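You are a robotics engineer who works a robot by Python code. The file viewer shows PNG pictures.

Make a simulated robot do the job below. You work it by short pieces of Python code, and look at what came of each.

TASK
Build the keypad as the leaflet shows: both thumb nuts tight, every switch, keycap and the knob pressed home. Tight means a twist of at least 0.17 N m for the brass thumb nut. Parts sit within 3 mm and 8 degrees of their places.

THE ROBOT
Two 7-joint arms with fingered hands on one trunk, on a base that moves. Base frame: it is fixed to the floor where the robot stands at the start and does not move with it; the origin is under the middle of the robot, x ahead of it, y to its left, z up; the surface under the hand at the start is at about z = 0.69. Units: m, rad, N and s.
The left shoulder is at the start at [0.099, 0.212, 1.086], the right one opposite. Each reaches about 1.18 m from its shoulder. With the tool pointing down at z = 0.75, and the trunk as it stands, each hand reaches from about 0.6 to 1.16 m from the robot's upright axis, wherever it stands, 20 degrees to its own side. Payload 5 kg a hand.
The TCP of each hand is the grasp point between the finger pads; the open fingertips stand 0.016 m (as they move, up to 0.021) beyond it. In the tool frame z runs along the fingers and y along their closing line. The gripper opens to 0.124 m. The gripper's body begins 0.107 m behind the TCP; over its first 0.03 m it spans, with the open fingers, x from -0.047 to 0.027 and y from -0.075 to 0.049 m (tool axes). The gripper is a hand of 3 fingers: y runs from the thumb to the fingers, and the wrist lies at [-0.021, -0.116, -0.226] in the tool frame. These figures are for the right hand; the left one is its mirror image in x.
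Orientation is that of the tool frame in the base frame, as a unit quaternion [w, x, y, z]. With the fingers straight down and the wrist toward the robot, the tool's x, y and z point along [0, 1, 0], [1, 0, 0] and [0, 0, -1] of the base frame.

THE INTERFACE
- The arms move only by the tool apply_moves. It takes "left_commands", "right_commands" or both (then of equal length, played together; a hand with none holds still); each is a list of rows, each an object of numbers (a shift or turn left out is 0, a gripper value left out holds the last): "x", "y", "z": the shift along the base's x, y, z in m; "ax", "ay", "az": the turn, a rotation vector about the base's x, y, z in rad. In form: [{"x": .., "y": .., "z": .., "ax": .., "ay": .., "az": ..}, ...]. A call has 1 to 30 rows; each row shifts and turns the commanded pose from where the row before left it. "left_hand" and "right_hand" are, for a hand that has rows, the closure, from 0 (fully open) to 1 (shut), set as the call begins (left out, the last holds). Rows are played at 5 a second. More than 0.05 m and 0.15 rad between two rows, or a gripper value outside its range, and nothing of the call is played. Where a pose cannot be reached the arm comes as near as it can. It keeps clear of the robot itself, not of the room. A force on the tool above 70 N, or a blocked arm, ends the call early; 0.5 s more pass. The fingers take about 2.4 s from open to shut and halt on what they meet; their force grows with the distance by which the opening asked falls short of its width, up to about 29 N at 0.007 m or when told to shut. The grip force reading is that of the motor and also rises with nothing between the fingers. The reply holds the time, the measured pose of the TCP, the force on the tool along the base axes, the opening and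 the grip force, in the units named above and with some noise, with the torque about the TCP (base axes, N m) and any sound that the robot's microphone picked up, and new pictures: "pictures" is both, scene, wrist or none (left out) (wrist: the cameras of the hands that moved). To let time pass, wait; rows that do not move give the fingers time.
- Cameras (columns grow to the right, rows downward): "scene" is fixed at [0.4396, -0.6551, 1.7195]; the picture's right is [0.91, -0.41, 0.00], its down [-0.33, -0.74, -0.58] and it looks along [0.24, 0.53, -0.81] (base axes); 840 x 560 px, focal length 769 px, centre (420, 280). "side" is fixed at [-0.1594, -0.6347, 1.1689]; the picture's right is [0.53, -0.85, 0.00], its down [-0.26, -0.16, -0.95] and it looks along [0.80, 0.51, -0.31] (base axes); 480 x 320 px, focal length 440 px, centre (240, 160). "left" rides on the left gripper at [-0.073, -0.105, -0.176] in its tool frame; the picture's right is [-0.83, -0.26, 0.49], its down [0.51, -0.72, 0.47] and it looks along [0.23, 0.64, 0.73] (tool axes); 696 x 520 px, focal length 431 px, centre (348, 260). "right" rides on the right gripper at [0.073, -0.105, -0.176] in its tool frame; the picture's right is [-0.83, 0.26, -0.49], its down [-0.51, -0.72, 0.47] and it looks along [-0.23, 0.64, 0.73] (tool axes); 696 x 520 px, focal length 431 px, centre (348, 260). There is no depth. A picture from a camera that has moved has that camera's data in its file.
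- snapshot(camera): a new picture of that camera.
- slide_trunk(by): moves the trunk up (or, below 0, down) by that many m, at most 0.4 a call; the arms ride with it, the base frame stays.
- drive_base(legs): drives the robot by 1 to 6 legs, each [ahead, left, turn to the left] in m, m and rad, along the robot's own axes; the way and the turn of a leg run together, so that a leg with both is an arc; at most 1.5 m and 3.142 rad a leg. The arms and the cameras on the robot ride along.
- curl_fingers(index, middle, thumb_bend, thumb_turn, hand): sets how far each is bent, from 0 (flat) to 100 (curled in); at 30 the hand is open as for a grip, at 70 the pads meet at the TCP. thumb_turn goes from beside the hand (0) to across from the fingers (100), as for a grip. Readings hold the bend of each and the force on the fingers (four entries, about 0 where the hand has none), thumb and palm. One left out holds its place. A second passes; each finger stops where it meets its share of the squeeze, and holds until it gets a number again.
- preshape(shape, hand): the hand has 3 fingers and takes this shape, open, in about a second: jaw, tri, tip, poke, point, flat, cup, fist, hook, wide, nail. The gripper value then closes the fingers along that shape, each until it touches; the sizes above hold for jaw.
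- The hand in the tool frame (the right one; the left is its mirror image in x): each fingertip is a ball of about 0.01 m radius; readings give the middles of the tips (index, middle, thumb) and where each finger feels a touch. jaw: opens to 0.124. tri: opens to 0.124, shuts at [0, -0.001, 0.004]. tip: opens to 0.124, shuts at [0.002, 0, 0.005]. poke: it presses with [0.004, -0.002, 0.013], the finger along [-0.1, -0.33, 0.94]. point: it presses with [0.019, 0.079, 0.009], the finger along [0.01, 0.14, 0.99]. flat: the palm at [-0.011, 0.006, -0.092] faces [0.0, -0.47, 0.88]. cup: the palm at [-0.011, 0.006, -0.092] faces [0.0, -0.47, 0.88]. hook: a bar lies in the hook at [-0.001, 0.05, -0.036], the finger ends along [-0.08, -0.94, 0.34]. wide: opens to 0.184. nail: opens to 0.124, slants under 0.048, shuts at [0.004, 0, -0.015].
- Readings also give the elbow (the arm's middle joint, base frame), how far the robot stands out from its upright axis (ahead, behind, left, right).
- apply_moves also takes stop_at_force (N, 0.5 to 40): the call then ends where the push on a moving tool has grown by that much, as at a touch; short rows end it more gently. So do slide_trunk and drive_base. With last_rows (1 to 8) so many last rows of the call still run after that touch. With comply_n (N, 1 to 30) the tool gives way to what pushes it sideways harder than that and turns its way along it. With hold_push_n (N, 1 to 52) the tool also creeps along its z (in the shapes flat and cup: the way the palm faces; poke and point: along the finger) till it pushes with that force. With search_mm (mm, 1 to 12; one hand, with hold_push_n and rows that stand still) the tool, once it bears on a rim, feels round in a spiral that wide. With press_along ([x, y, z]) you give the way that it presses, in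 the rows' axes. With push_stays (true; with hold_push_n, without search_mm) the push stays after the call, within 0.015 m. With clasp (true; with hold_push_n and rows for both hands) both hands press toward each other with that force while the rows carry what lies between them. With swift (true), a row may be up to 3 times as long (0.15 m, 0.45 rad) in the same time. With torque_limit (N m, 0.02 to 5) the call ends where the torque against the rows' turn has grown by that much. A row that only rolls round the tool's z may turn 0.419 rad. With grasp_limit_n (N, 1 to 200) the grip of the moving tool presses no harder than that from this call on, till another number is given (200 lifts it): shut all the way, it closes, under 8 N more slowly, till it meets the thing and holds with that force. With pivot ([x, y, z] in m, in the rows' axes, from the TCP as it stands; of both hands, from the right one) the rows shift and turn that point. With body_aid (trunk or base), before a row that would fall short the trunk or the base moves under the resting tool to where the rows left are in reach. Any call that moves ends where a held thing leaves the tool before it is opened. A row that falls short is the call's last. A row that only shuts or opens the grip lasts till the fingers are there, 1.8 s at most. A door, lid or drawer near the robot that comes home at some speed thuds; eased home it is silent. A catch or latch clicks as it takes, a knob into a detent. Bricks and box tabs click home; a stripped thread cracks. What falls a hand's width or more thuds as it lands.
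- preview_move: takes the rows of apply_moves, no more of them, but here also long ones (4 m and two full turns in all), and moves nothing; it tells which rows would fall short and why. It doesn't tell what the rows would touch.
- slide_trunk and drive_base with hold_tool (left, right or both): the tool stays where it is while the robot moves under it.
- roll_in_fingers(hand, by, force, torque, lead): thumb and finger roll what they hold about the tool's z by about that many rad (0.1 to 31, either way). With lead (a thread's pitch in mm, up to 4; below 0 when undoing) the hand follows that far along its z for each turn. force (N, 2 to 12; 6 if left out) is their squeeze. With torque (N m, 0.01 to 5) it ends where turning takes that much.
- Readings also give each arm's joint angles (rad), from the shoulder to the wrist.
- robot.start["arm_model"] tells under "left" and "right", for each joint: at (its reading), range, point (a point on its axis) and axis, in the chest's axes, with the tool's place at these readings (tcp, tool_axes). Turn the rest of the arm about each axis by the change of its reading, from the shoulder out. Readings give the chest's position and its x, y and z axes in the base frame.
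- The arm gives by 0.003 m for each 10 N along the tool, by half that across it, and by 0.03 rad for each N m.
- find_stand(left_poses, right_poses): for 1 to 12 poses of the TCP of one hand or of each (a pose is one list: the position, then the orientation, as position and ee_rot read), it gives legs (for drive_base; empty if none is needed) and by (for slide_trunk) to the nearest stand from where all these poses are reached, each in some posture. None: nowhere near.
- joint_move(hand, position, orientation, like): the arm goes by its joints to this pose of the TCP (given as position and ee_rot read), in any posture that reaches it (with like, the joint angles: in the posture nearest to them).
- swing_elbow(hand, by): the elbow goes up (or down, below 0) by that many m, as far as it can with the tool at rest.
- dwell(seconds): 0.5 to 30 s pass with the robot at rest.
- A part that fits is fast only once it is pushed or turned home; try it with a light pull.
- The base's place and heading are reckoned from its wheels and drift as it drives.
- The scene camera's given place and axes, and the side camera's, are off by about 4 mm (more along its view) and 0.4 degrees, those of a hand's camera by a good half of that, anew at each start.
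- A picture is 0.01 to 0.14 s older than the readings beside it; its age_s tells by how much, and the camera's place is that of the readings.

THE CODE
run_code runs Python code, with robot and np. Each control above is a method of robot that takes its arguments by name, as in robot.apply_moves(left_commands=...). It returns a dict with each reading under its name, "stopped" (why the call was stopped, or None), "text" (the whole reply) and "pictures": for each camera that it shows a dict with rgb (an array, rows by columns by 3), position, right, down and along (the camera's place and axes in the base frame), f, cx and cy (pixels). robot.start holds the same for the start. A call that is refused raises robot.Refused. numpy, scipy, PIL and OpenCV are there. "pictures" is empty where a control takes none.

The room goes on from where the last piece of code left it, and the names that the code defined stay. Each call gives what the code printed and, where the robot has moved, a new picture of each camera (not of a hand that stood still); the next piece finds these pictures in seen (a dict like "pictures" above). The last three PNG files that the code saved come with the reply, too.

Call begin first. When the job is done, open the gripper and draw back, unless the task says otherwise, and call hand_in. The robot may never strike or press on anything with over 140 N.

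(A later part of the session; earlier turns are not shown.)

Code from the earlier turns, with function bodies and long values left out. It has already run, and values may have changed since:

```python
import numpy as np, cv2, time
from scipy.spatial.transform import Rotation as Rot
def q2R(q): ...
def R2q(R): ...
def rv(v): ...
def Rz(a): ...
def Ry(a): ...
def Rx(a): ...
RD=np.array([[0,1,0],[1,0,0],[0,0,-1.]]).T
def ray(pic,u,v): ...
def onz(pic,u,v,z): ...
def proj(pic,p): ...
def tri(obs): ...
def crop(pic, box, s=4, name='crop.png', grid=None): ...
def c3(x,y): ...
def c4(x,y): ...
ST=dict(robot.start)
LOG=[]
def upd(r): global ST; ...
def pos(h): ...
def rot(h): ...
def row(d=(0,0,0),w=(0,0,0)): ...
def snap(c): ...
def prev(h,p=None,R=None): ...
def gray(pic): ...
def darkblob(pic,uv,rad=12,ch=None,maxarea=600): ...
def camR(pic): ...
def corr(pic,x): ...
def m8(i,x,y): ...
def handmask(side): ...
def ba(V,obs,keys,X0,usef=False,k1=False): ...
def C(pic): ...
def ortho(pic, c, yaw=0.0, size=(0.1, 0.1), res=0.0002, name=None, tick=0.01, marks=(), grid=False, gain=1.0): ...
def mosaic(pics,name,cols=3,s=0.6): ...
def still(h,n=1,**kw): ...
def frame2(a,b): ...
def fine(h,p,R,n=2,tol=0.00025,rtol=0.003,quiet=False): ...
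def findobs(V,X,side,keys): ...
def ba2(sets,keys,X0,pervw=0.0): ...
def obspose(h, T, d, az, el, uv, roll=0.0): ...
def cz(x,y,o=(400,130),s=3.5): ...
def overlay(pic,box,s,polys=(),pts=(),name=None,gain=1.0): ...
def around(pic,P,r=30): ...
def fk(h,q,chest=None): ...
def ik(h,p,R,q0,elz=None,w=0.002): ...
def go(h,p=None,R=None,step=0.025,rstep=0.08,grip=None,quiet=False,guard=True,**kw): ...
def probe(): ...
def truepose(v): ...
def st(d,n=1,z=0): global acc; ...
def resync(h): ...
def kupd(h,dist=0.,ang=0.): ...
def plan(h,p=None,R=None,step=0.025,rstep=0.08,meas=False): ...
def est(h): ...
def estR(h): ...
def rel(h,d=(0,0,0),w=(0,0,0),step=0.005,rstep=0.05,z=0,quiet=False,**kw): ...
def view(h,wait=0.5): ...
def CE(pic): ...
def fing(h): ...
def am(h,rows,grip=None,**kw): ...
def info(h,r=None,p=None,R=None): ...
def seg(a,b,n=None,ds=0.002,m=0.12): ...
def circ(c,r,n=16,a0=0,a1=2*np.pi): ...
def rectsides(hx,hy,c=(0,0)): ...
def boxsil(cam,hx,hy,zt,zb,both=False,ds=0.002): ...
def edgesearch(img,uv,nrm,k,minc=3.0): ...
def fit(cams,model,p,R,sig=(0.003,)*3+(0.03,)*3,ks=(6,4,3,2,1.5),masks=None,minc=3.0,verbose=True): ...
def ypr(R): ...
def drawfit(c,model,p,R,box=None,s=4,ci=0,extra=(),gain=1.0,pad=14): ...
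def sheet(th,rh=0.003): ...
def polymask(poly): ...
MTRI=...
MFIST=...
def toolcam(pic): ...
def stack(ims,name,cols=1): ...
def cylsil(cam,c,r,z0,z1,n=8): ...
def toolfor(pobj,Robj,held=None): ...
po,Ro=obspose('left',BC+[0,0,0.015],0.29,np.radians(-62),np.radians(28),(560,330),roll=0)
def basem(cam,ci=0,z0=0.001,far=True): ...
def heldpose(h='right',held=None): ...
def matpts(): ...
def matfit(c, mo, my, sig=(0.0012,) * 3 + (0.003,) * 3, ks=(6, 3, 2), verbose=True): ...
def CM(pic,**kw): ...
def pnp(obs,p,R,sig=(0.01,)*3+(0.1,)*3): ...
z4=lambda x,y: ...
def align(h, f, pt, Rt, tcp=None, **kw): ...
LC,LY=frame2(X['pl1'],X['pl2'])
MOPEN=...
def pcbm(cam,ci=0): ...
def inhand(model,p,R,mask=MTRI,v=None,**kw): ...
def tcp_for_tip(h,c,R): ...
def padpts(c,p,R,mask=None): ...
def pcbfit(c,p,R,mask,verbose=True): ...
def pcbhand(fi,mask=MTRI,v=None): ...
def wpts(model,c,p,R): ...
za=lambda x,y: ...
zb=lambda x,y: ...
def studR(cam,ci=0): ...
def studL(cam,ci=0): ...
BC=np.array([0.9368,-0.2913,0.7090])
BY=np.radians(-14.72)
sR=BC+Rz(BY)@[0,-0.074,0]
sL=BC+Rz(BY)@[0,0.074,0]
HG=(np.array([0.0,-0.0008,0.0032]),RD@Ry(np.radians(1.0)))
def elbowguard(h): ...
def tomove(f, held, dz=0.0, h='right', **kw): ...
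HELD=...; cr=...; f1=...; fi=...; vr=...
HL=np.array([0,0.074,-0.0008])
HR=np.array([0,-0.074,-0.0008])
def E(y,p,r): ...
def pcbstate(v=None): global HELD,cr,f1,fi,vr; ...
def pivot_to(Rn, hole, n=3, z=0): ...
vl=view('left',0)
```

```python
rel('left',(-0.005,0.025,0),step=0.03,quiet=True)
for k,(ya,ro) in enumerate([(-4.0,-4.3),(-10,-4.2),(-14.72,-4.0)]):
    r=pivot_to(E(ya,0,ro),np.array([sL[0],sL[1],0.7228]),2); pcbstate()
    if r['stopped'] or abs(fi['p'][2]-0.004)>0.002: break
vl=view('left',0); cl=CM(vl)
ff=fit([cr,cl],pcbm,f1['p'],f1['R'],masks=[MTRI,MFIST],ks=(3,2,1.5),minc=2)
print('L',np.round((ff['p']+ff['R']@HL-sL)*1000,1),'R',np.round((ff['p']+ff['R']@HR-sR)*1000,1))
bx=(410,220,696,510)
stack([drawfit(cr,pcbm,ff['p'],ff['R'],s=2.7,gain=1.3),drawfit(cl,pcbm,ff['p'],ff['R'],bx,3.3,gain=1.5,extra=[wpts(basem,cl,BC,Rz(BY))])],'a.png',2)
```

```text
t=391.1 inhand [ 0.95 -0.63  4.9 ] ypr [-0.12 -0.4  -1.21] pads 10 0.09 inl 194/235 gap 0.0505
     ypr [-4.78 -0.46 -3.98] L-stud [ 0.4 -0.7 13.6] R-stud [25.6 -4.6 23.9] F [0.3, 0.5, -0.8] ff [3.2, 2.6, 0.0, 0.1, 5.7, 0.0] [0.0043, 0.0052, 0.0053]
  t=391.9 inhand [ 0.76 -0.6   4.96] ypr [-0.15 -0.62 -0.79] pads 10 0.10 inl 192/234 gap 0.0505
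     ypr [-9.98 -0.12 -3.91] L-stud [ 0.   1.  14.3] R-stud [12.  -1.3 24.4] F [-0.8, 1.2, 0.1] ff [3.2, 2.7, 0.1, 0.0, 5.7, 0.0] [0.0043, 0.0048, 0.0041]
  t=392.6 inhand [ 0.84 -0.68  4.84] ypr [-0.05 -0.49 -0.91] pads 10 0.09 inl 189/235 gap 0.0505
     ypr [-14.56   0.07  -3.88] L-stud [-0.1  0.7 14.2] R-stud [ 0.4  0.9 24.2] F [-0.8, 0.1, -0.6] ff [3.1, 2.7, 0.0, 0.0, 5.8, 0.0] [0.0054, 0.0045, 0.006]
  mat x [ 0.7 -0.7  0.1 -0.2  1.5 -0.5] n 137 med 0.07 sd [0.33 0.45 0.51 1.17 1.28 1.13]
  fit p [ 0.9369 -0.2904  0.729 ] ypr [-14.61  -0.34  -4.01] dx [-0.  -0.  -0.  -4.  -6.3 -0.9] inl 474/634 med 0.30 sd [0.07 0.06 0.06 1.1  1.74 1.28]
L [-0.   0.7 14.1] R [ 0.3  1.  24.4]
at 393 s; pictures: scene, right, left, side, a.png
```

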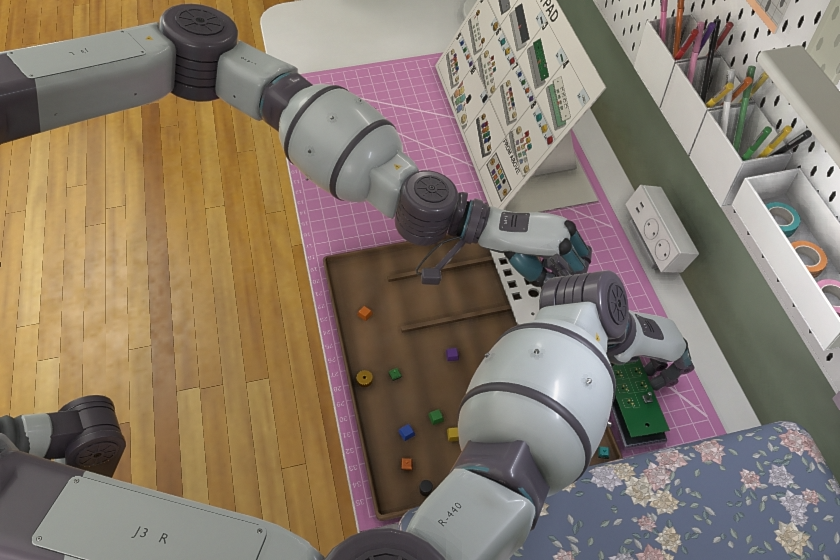

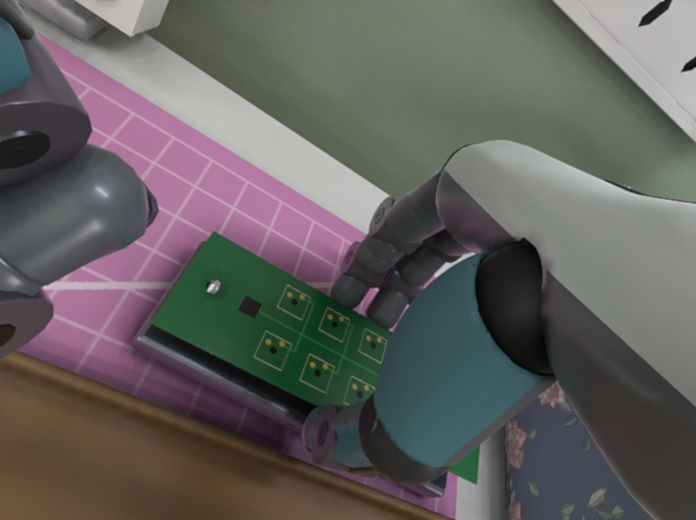

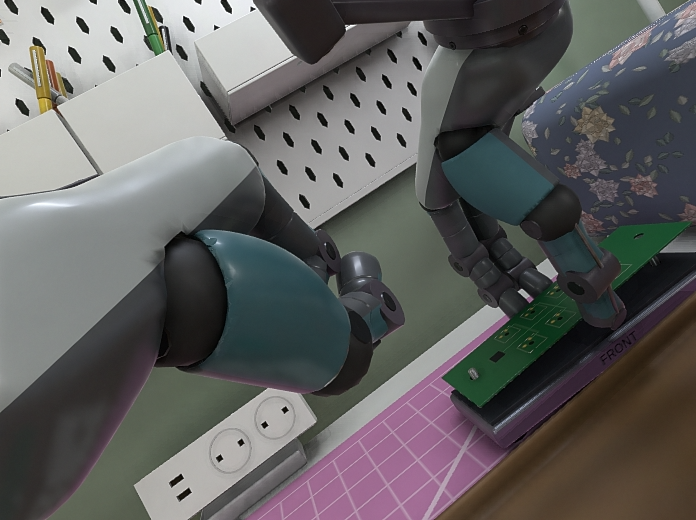

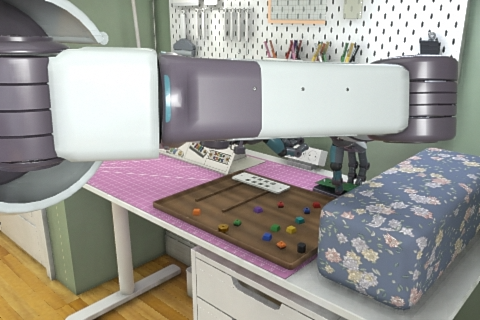

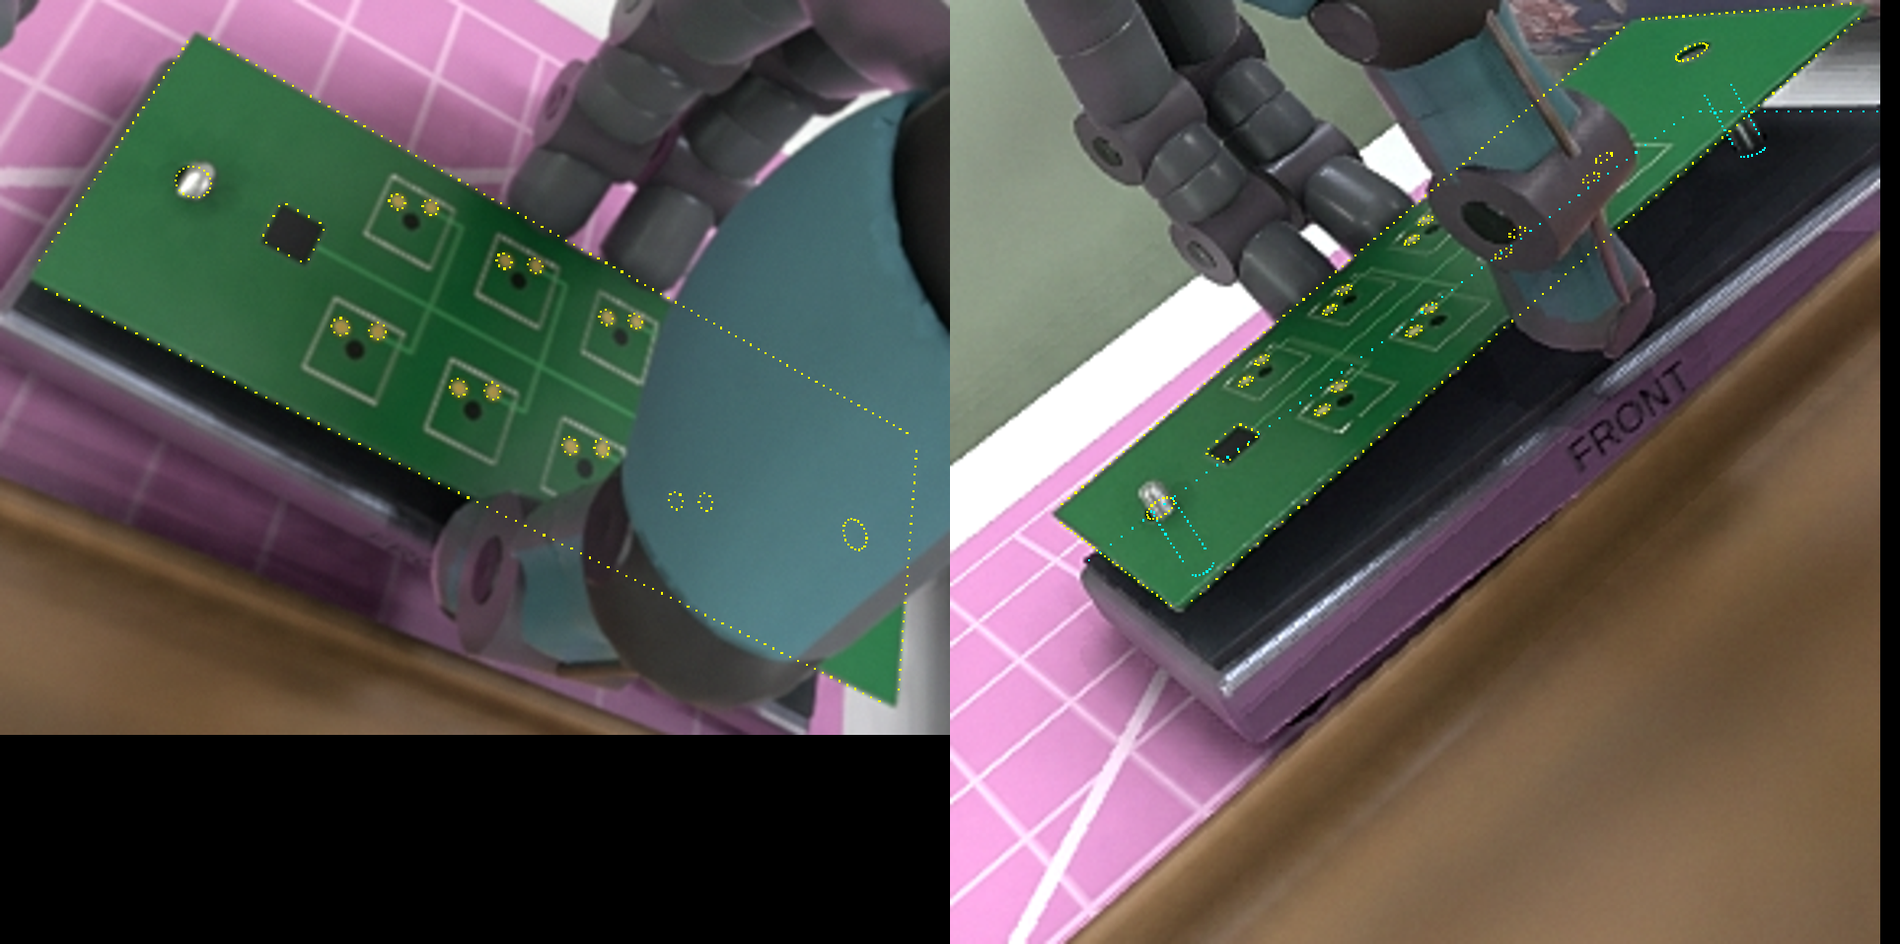

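```python
for k,ro in enumerate([-2.9,-2.1,-1.3]):
    r=pivot_to(E(-14.70,0,ro),np.array([sL[0],sL[1]+0.0001,0.7232]),2); pcbstate()
    if r['stopped'] or abs(fi['p'][2]-0.0045)>0.0015 or ypr(RD@fi['R'])[2]<-2.0: break
vl=view('left',0)
crop(vl,(420,200,696,450),4,'a.png')
```

```text
t=393.1 inhand [ 0.72 -0.72  4.8 ] ypr [-0.01 -0.29 -0.71] pads 10 0.09 inl 193/233 gap 0.0505
     ypr [-14.56   0.12  -3.3 ] L-stud [-0.5 -0.3 12.6] R-stud [-0.  -0.2 21.1] F [-0.2, 0.6, 0.0] ff [3.1, 2.7, 0.0, 0.1, 5.7, 0.0] [0.005, 0.0046, 0.0067]
  t=393.8 inhand [ 0.75 -0.75  4.8 ] ypr [ 0.08 -0.34 -0.56] pads 10 0.10 inl 194/233 gap 0.0505
     ypr [-15.01  -0.09  -1.85] L-stud [-0.  -0.7 13.3] R-stud [-0.7 -0.4 18.1] F [0.6, 1.4, -0.4] ff [3.2, 2.8, 0.0, 0.1, 5.7, 0.0] [0.0051, 0.0056, 0.0065]
stopped in row 2 (right hand): the held thing left the tool; the commanded pose is now the measured one
  t=394.9 inhand [ 0.43 -4.89  9.24] ypr [ 0.13 -8.07  1.24] pads 5 0.03 inl 152/232 gap 0.0405
     ypr [-14.37  -7.82   0.52] L-stud [-2.5  0.  13.5] R-stud [-1.4 -0.3 12.1] F [5.0, -2.5, 0.4] ff [2.5, 2.8, 0.0, 0.0, 0.0, 0.0] [0.008, 0.007, None]
at 395 s; pictures: scene, right, side, a.png
```

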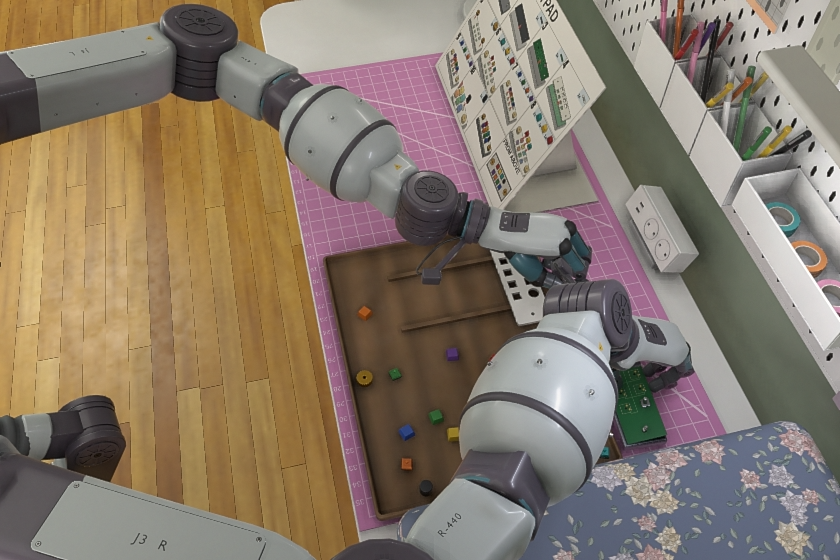

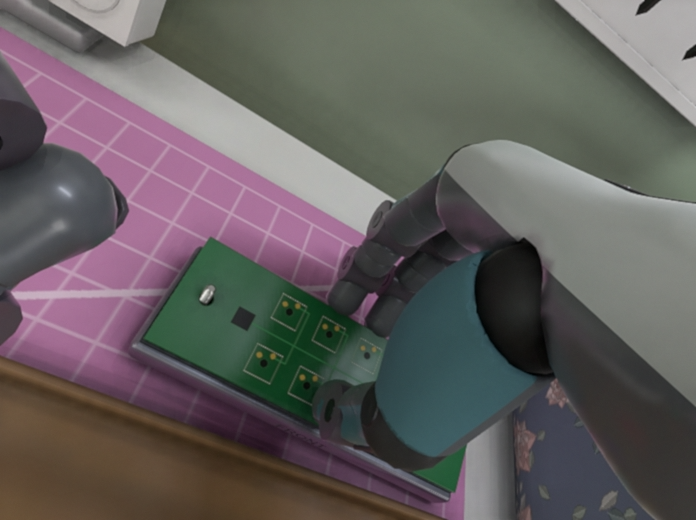

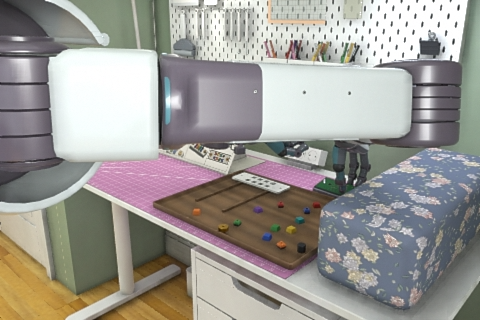

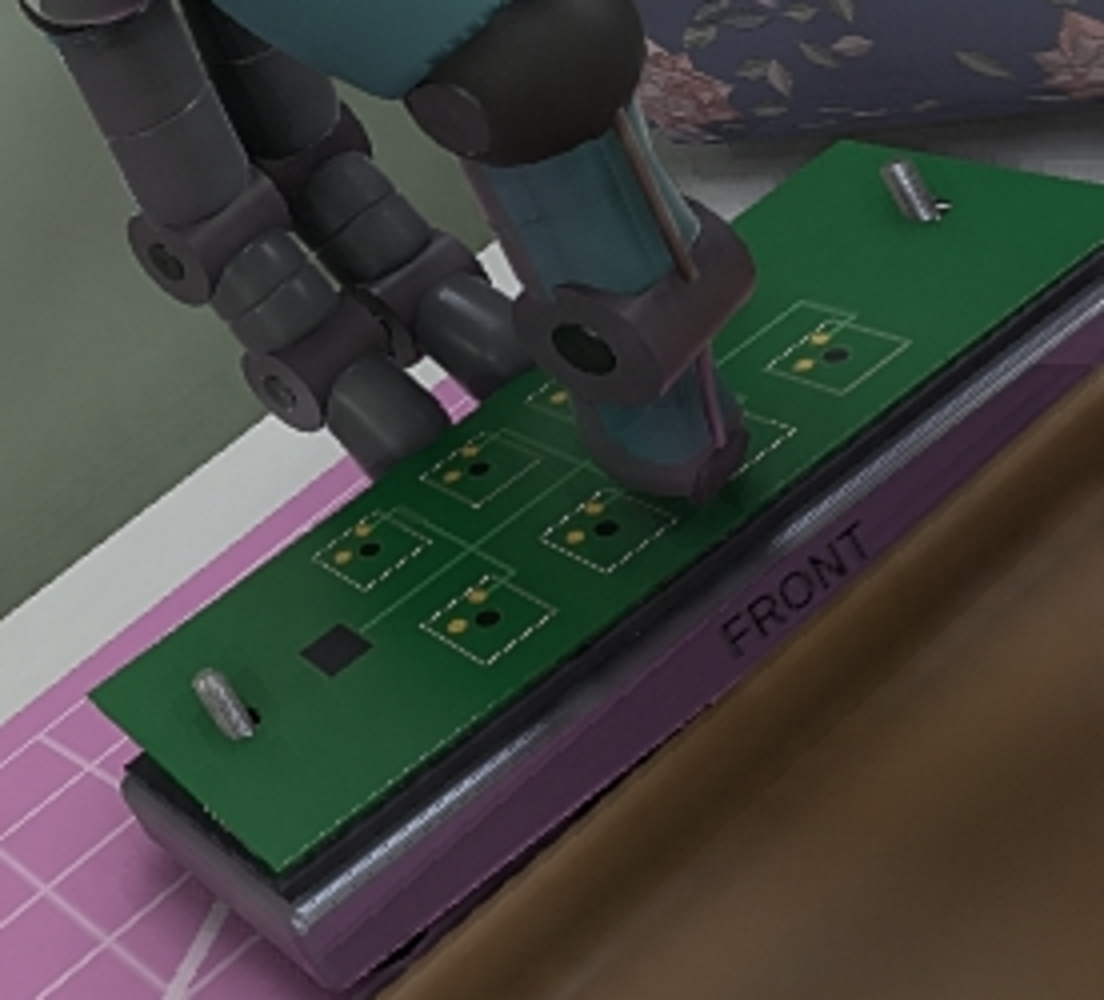

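```python
r=still('right',3,grip=0.48); info('right',r)
r=rel('right',(0,0,0.045),step=0.008,stop_at_force=3)
go('left',np.array([0.86,-0.03,0.83]),Ro,step=0.02,quiet=True)
go('right',np.array([0.90,-0.32,0.79]),Rz(BY)@RD)
vr=view('right'); vl=view('left',0); cr=CM(vr); cl=CM(vl)
f1=pcbfit(cr,BC+[0,0,0.004],Rz(BY),MOPEN); print(f1['p'],ypr(f1['R']),f1['pads'])
ff=fit([cr,cl],pcbm,f1['p'],f1['R'],masks=[MOPEN,MFIST],ks=(3,2,1.5),minc=2)
stack([drawfit(cr,pcbm,ff['p'],ff['R'],s=3,gain=1.3),crop(vl,(440,230,620,410),5,None)],'a.png',2)
```

```text
R t=399.2 p=[ 0.939  -0.2924  0.7324] est=[ 0.9388 -0.2923  0.7324] F=[-0.1, 0.1, 0.6] T=[0.04, -0.01, 0.03] gap=0.0640 gf=0.1 elz=1.06 |left_mean force: [-0.02, 0.12, 0.04] |right_mean force: [1.31, -0.4, -0.17]
R t=401.4 p=[ 0.9373 -0.2937  0.7776] est=[ 0.9382 -0.2929  0.7775] F=[0.6, 0.8, 0.5] T=[0.02, 0.02, 0.0] gap=0.0640 gf=0.0 elz=1.08
R t=404.4 p=[ 0.8991 -0.3196  0.7931] est=[ 0.8997 -0.3198  0.7912] F=[-0.2, 0.7, -0.3] T=[0.0, -0.04, -0.02] gap=0.0640 gf=0.0 elz=1.08 eR=[-0.002, -0.001, 0.0]
  mat x [ 1.  -0.9 -0.5  0.1  1.   0.3] n 230 med 0.11 sd [0.38 0.36 0.31 0.96 1.37 0.59]
  mat x [ 0.7  0.8  0.3  0.3  0.5 -0.4] n 269 med 0.06 sd [0.5  0.37 0.46 0.63 1.05 0.99]
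[ 0.9356 -0.291   0.7155] [-14.4624   3.02     0.3863] 14
  fit p [ 0.9364 -0.2917  0.7136] ypr [-14.65   2.11   0.04] dx [  0.7  -0.7  -1.9  -9.9 -13.9  -3. ] inl 576/755 med 0.23 sd [0.07 0.09 0.09 1.54 1.99 1.35]
at 405 s; pictures: scene, right, left, side, a.png
```

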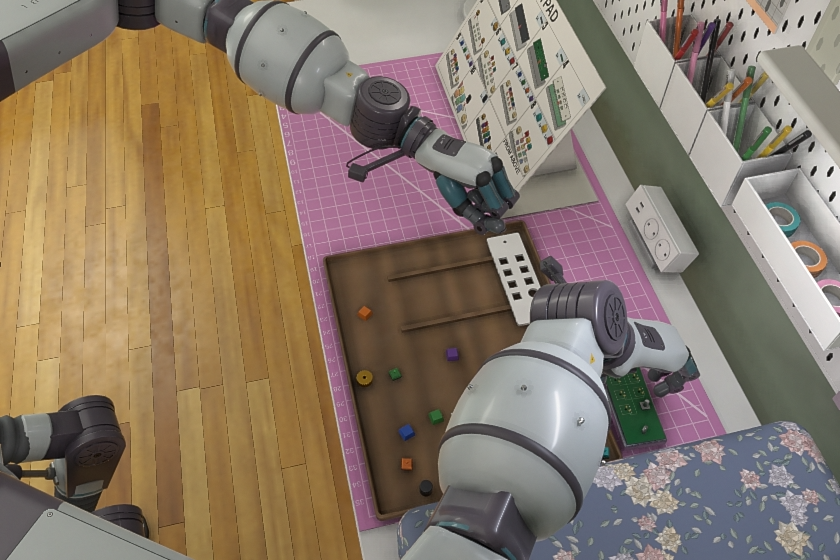

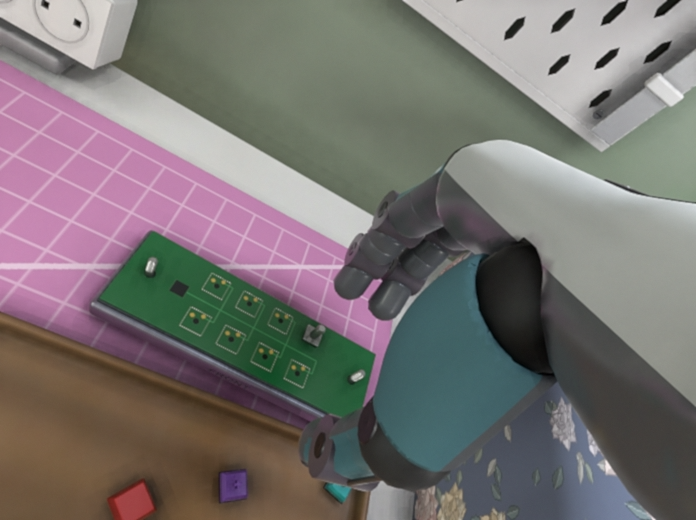

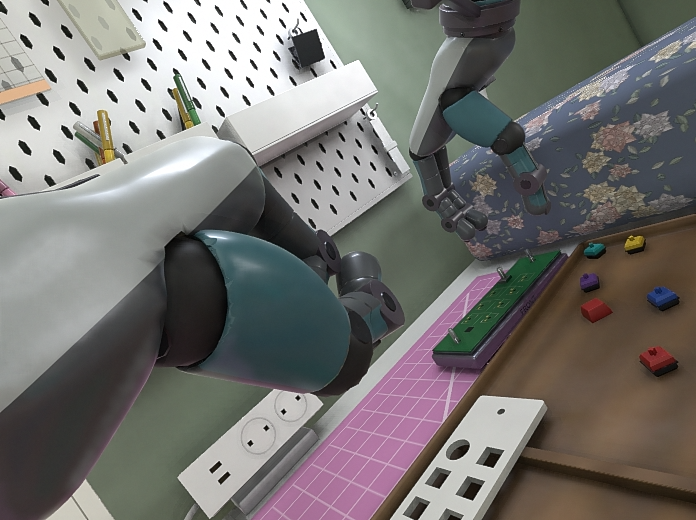

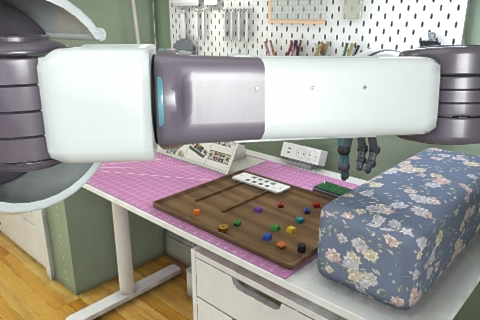

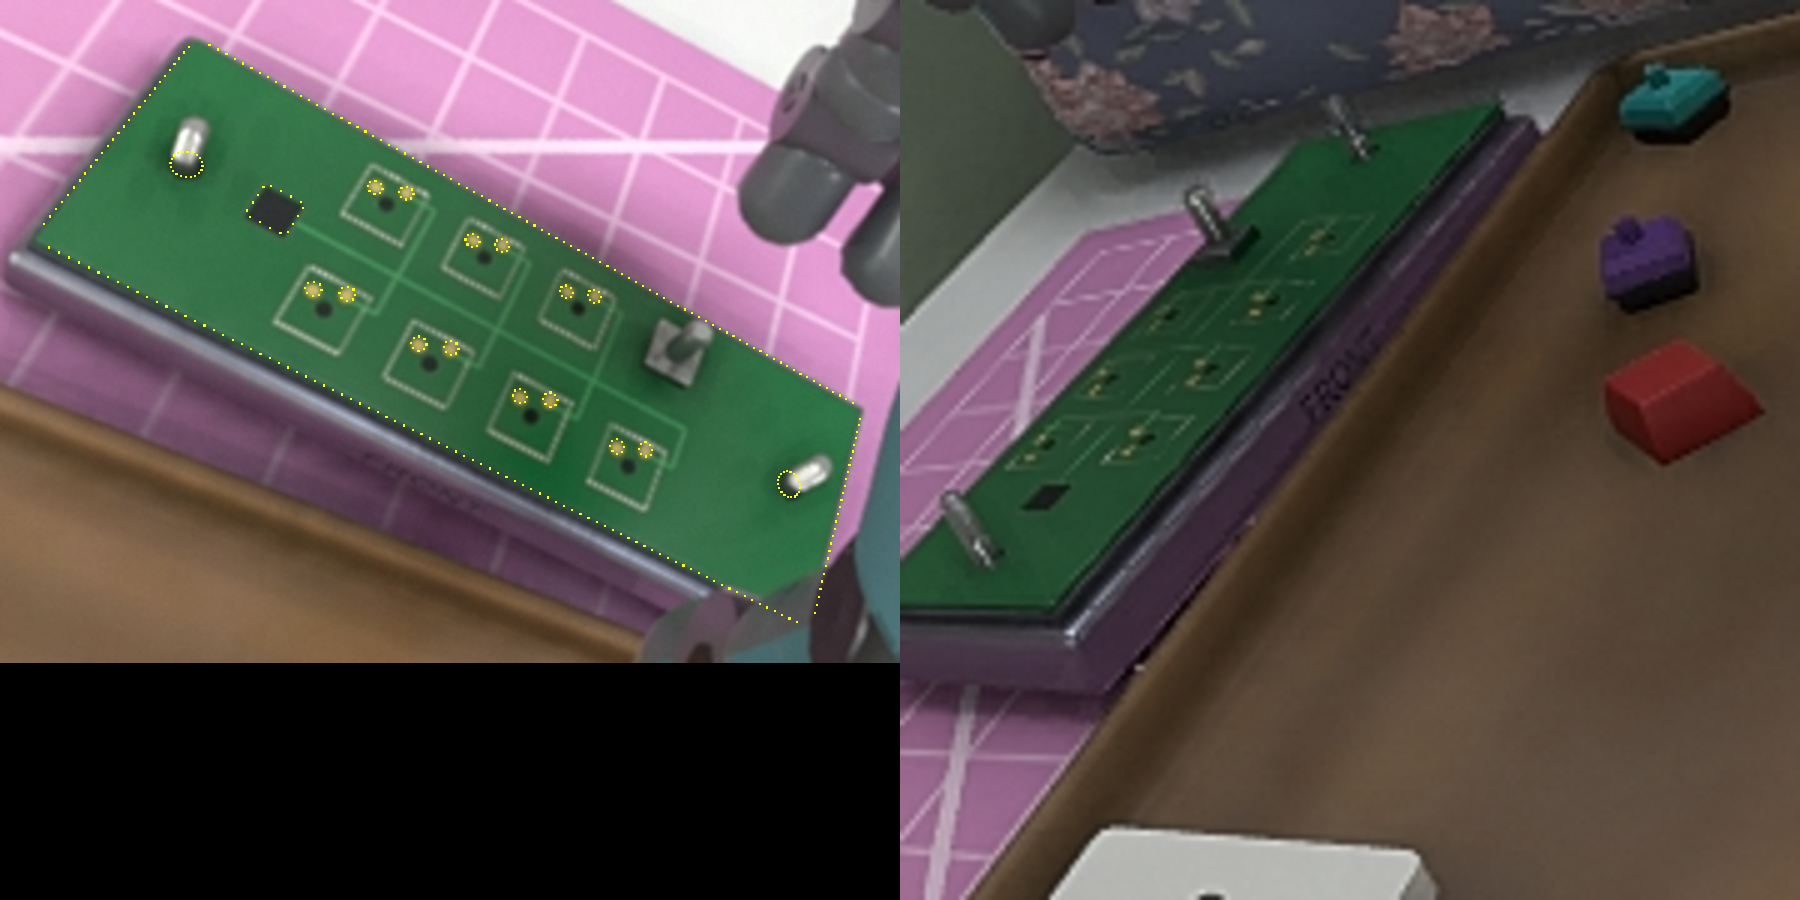

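```python
upd(robot.preshape(shape='poke',hand='right')); still('right',2); print(ST['right_fingertips'])
RPK=Rz(BY)@Ry(np.radians(-15))@RD
def B2W(x,y,z=0): return BC+Rz(BY)@np.array([x,y,z])
TIPK=np.array([0.0045,0.0015,0.0045])
for y in (0.058,-0.058):
    c=B2W(-0.010,y,0.004+0.0095)
    go('right',c-RPK@TIPK+[0,0,0.035],RPK,step=0.02,quiet=True)
    go('right',c-RPK@TIPK+[0,0,0.006],RPK,step=0.008,quiet=True)
    r=rel('right',(0,0,-0.012),step=0.0012,stop_at_force=3); fing('right')
    r=still('right',5,hold_push_n=6,press_along=[0,0,-1]); info('right',r)
    rel('right',(0,0,0.035),step=0.01,quiet=True)
go('right',np.array([0.90,-0.32,0.79]),Rz(BY)@RD,quiet=True)
vr=view('right'); vl=view('left',0); cr=CM(vr); cl=CM(vl)
MPOKE=polymask([(696,190),(600,170),(500,130),(450,140),(400,190),(340,290),(318,360),(330,400),(380,480),(450,490),(560,390),(640,520),(696,520)])
f1=pcbfit(cr,BC+[0,0,0.004],Rz(BY),MPOKE); print(f1['p'],ypr(f1['R']),f1['pads'])
ff=fit([cr,cl],pcbm,f1['p'],f1['R'],masks=[MPOKE,MFIST],ks=(3,2,1.5),minc=2)
stack([drawfit(cr,pcbm,ff['p'],ff['R'],s=3,gain=1.3),crop(vl,(420,230,600,410),5,None)],'a.png',2)
```

```text
[[0.0041, 0.0014, 0.0045], [-0.0134, -0.0039, -0.0563], [0.0095, -0.0042, -0.049]]
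R t=411.9 p=[ 0.9375 -0.2368  0.7258] est=[ 0.9383 -0.2363  0.7258] F=[0.0, -0.6, 0.6] T=[0.03, -0.01, 0.03] gap=0.0001 gf=0.1 elz=1.03 STOPPED: stopped in row 9 (right hand): the force on the tool changed by as much as was asked |right_touch: [[0.0078, 0.0051, 0.015], None, None] |stopped in row 9 (right hand): the force on the tool changed by as much as was asked; the commanded pose now lies on the row's line, as far along as the tool got
  tips [[0.0041, 0.0014, 0.0045], [-0.0134, -0.0039, -0.0563], [0.0096, -0.0054, -0.05]] forces [0.6, 0.0, 0.1, 0.0, 0.0, 0.0] gap 0.0001 gf 0.1
R t=413.0 p=[ 0.9375 -0.2368  0.7259] est=[ 0.9375 -0.2368  0.7259] F=[0.7, 0.0, 7.3] T=[0.04, -0.13, 0.03] gap=0.0001 gf=0.1 elz=1.03 |left_mean force: [-0.13, -0.06, -0.1] |right_mean force: [0.17, 0.22, 5.29] |right_touch: [[0.0076, 0.0058, 0.0153], None, None]
  (resync right [-1.5 -0.2 -4.4] [-0.007  0.001 -0.006] )
R t=419.6 p=[ 0.9114 -0.3494  0.726 ] est=[ 0.9091 -0.3487  0.726 ] F=[-0.3, -0.5, -0.2] T=[-0.01, 0.02, 0.05] gap=0.0001 gf=0.0 elz=1.04 STOPPED: stopped in row 9 (right hand): the force on the tool changed by as much as was asked |stopped in row 9 (right hand): the force on the tool changed by as much as was asked; the commanded pose now lies on the row's line, as far along as the tool got
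  tips [[0.0054, 0.0008, 0.0034], [-0.0134, -0.0039, -0.0563], [0.0092, -0.0052, -0.0499]] forces [0.1, 0.0, 0.0, 0.0, 0.1, 0.0] gap 0.0001 gf 0.0
R t=421.0 p=[ 0.9097 -0.3494  0.7252] est=[ 0.9097 -0.3494  0.7252] F=[-1.0, -0.3, 6.6] T=[0.02, -0.08, -0.01] gap=0.0001 gf=0.0 elz=1.04 |left_mean force: [0.06, 0.41, 0.25] |right_mean force: [-0.41, -0.01, 5.22] |right_touch: [[0.0082, 0.0074, 0.0147], None, None]
  mat x [ 1.2 -0.5  0.5 -0.1 -0.3  0.2] n 226 med 0.12 sd [0.37 0.35 0.31 0.95 1.36 0.6 ]
  mat x [ 0.8  0.9  0.2  0.3  0.5 -0.2] n 266 med 0.06 sd [0.5  0.38 0.46 0.64 1.05 1.  ]
[ 0.9356 -0.2911  0.7155] [-14.478    3.0889   0.3763] 14
  fit p [ 0.9364 -0.2918  0.7136] ypr [-14.6    2.1    0.08] dx [  0.8  -0.7  -2.   -9.4 -15.3  -2. ] inl 578/725 med 0.18 sd [0.06 0.08 0.08 1.45 2.02 1.27]
at 424 s; pictures: scene, right, side, a.png
```

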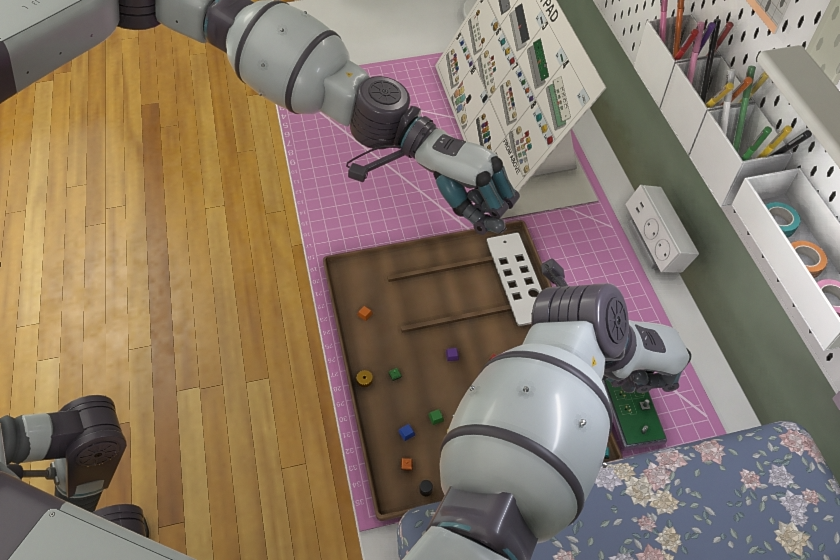

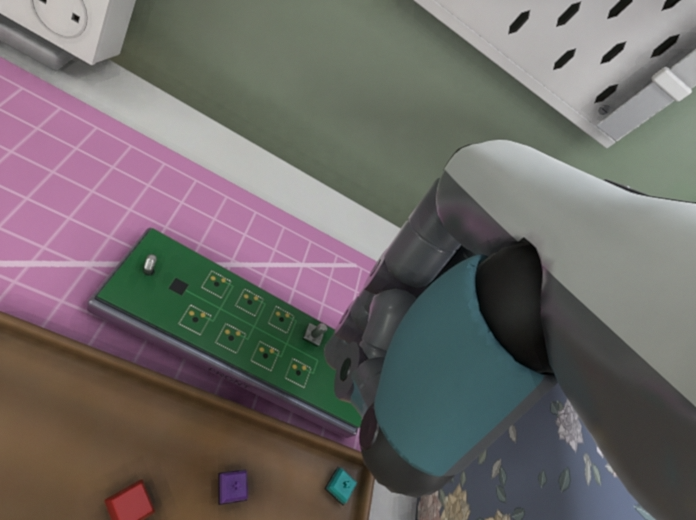

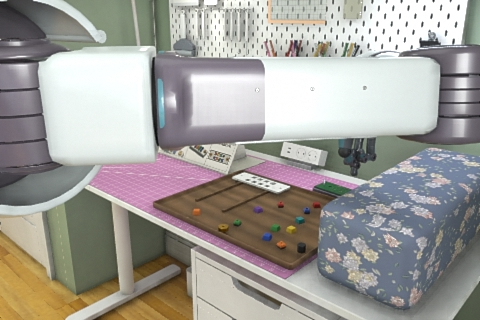

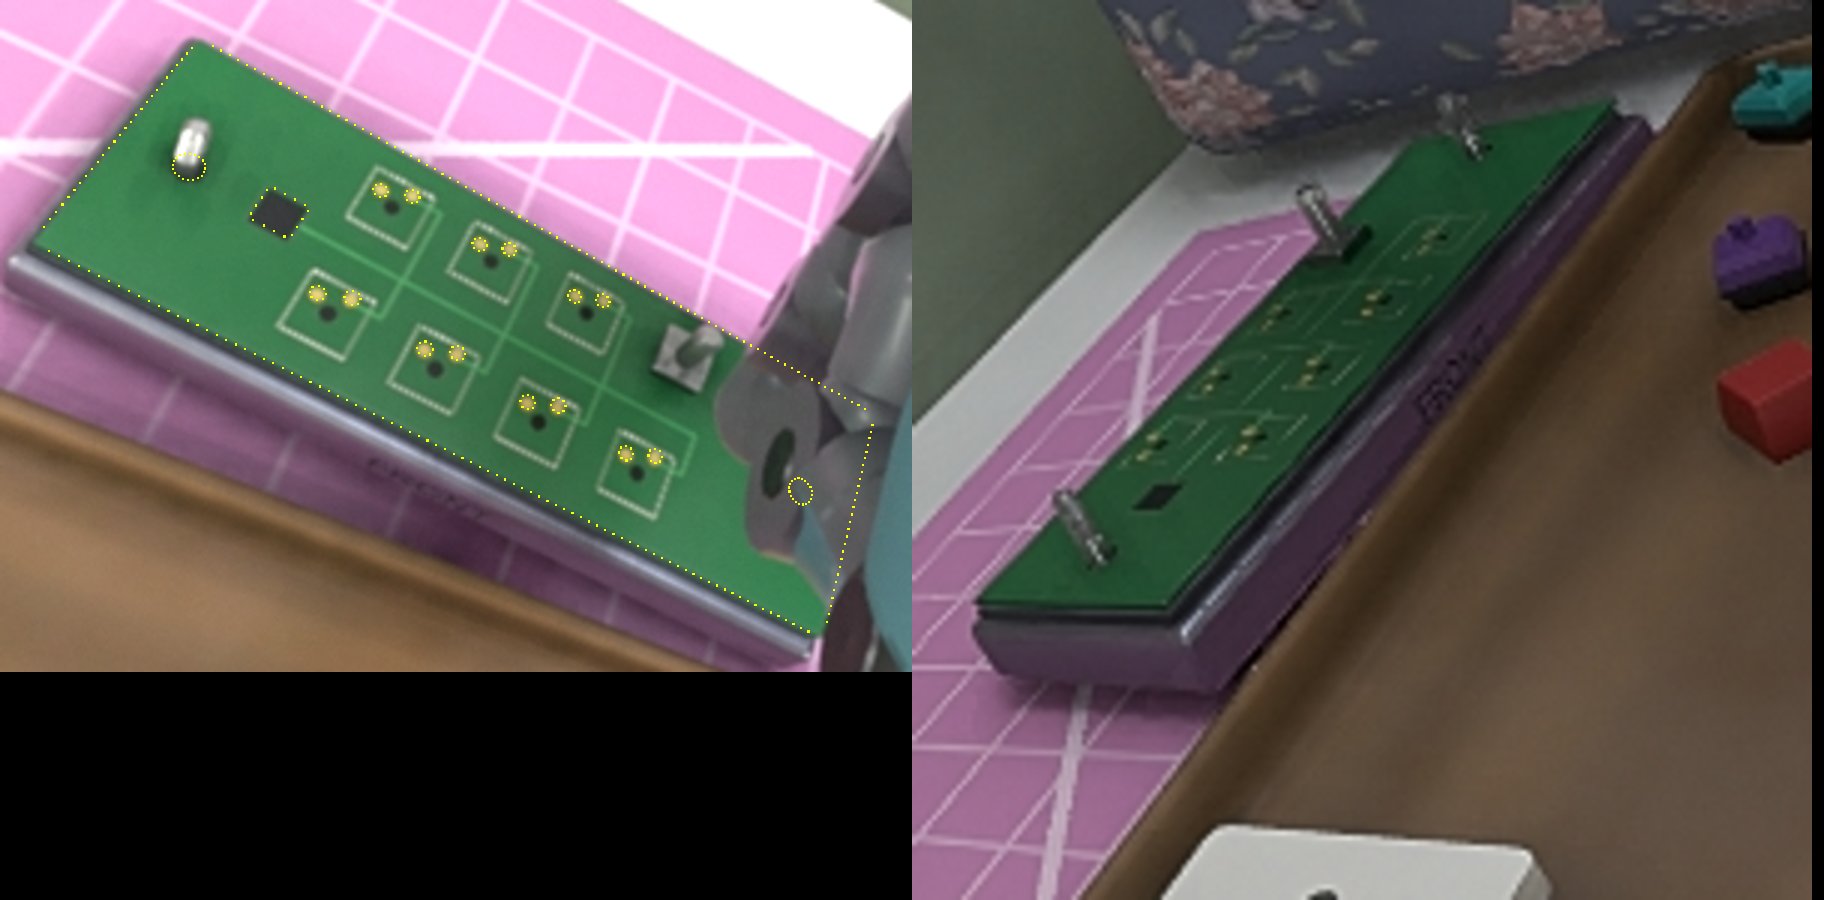

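```python
def platem(cam,ci=0):
    out=[]
    for a,b,n in rectsides(0.028,0.088):
        t=(b-a)/np.linalg.norm(b-a); a=a+t*0.003; b=b-t*0.003
        out.append(seg([*a,0],[*b,0],ds=0.003))
    for x in (0.014,-0.014):
        for y in (0.036,0.012,-0.012,-0.036):
            if x>0 and y<-0.03: out.append(circ((x,y,0),0.009,16)); continue
            for a,b,n in rectsides(0.007,0.007,(x,y)): out.append(seg([*a,0],[*b,0],n=5,m=0.2))
    for y in (0.074,-0.074): out.append(circ((0,y,0),0.00275,10))
    return out
upd(robot.preshape(shape='tri',hand='right'))
pL,RL=obspose('left',LC+[-0.02,0,0],0.33,np.radians(-68),np.radians(25),(560,330),roll=0)
go('left',pL+[-0.03,0,0.02],RL)
Rp=Rz(LY)@RD
go('right',np.array([LC[0]-0.01,LC[1]-0.02,0.765]),Rp,grip=0.4)
vr=view('right'); vl=view('left',0); cr=CM(vr); cl=CM(vl)
f1=fit([cr],platem,LC,Rz(LY),sig=(0.002,0.002,0.001,0.003,0.003,0.01),masks=[MOPEN],ks=(4,3,2,1.5))
ff=fit([cr,cl],platem,f1['p'],f1['R'],masks=[MOPEN,MFIST],ks=(2,1.5))
stack([drawfit(cr,platem,ff['p'],ff['R'],s=2.7),drawfit(cl,platem,ff['p'],ff['R'],s=5,pad=25)],'a.png',2)
stack([ortho(c,[ff['p'][0],ff['p'][1],0.704],LY,(0.26,0.12),0.0002,grid=True) for c in (cr,cl)],'b.png')
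```

```text
yaw,pitch [-62.7479 -44.2797] cam [0.7534 0.2274 0.85  ] tcp [0.909  0.0847 0.798 ] wrist [0.8174 0.3085 0.8788]
L t=426.4 p=[0.8813 0.0844 0.8197] est=[0.8806 0.0845 0.8192] F=[1.2, 0.1, -0.5] T=[0.0, -0.03, -0.01] gap=0.0000 gf=0.0 elz=1.00 eR=[0.005, 0.001, -0.0]
R t=430.0 p=[ 0.8766 -0.0694  0.7664] est=[ 0.8762 -0.0691  0.7658] F=[-1.3, 0.0, -0.3] T=[0.01, -0.02, 0.01] gap=0.0741 gf=0.0 elz=1.06 eR=[-0.006, -0.002, 0.005]
  mat x [1.7 0.8 1.  0.6 3.6 2.2] n 265 med 0.14 sd [0.24 0.37 0.3  1.04 0.97 0.64]
  mat x [ 0.5  0.6 -0.2  1.7  1.6  0.8] n 264 med 0.07 sd [0.69 0.44 0.56 0.78 1.01 1.24]
  fit p [ 0.8855 -0.0492  0.7115] ypr [-10.52  -0.11   0.06] dx [ 0.1  0.8  1.   0.6 -2.   0.9] inl 251/253 med 0.19 sd [0.13 0.08 0.27 2.69 2.58 1.68]
  fit p [ 0.8864 -0.0497  0.7093] ypr [-10.55  -0.44  -0.07] dx [ 0.8 -0.5 -2.2 -3.3 -5.3 -0.5] inl 528/574 med 0.14 sd [0.06 0.08 0.07 1.28 1.95 1.39]
at 430 s; pictures: scene, right, left, side, a.png, b.png
```

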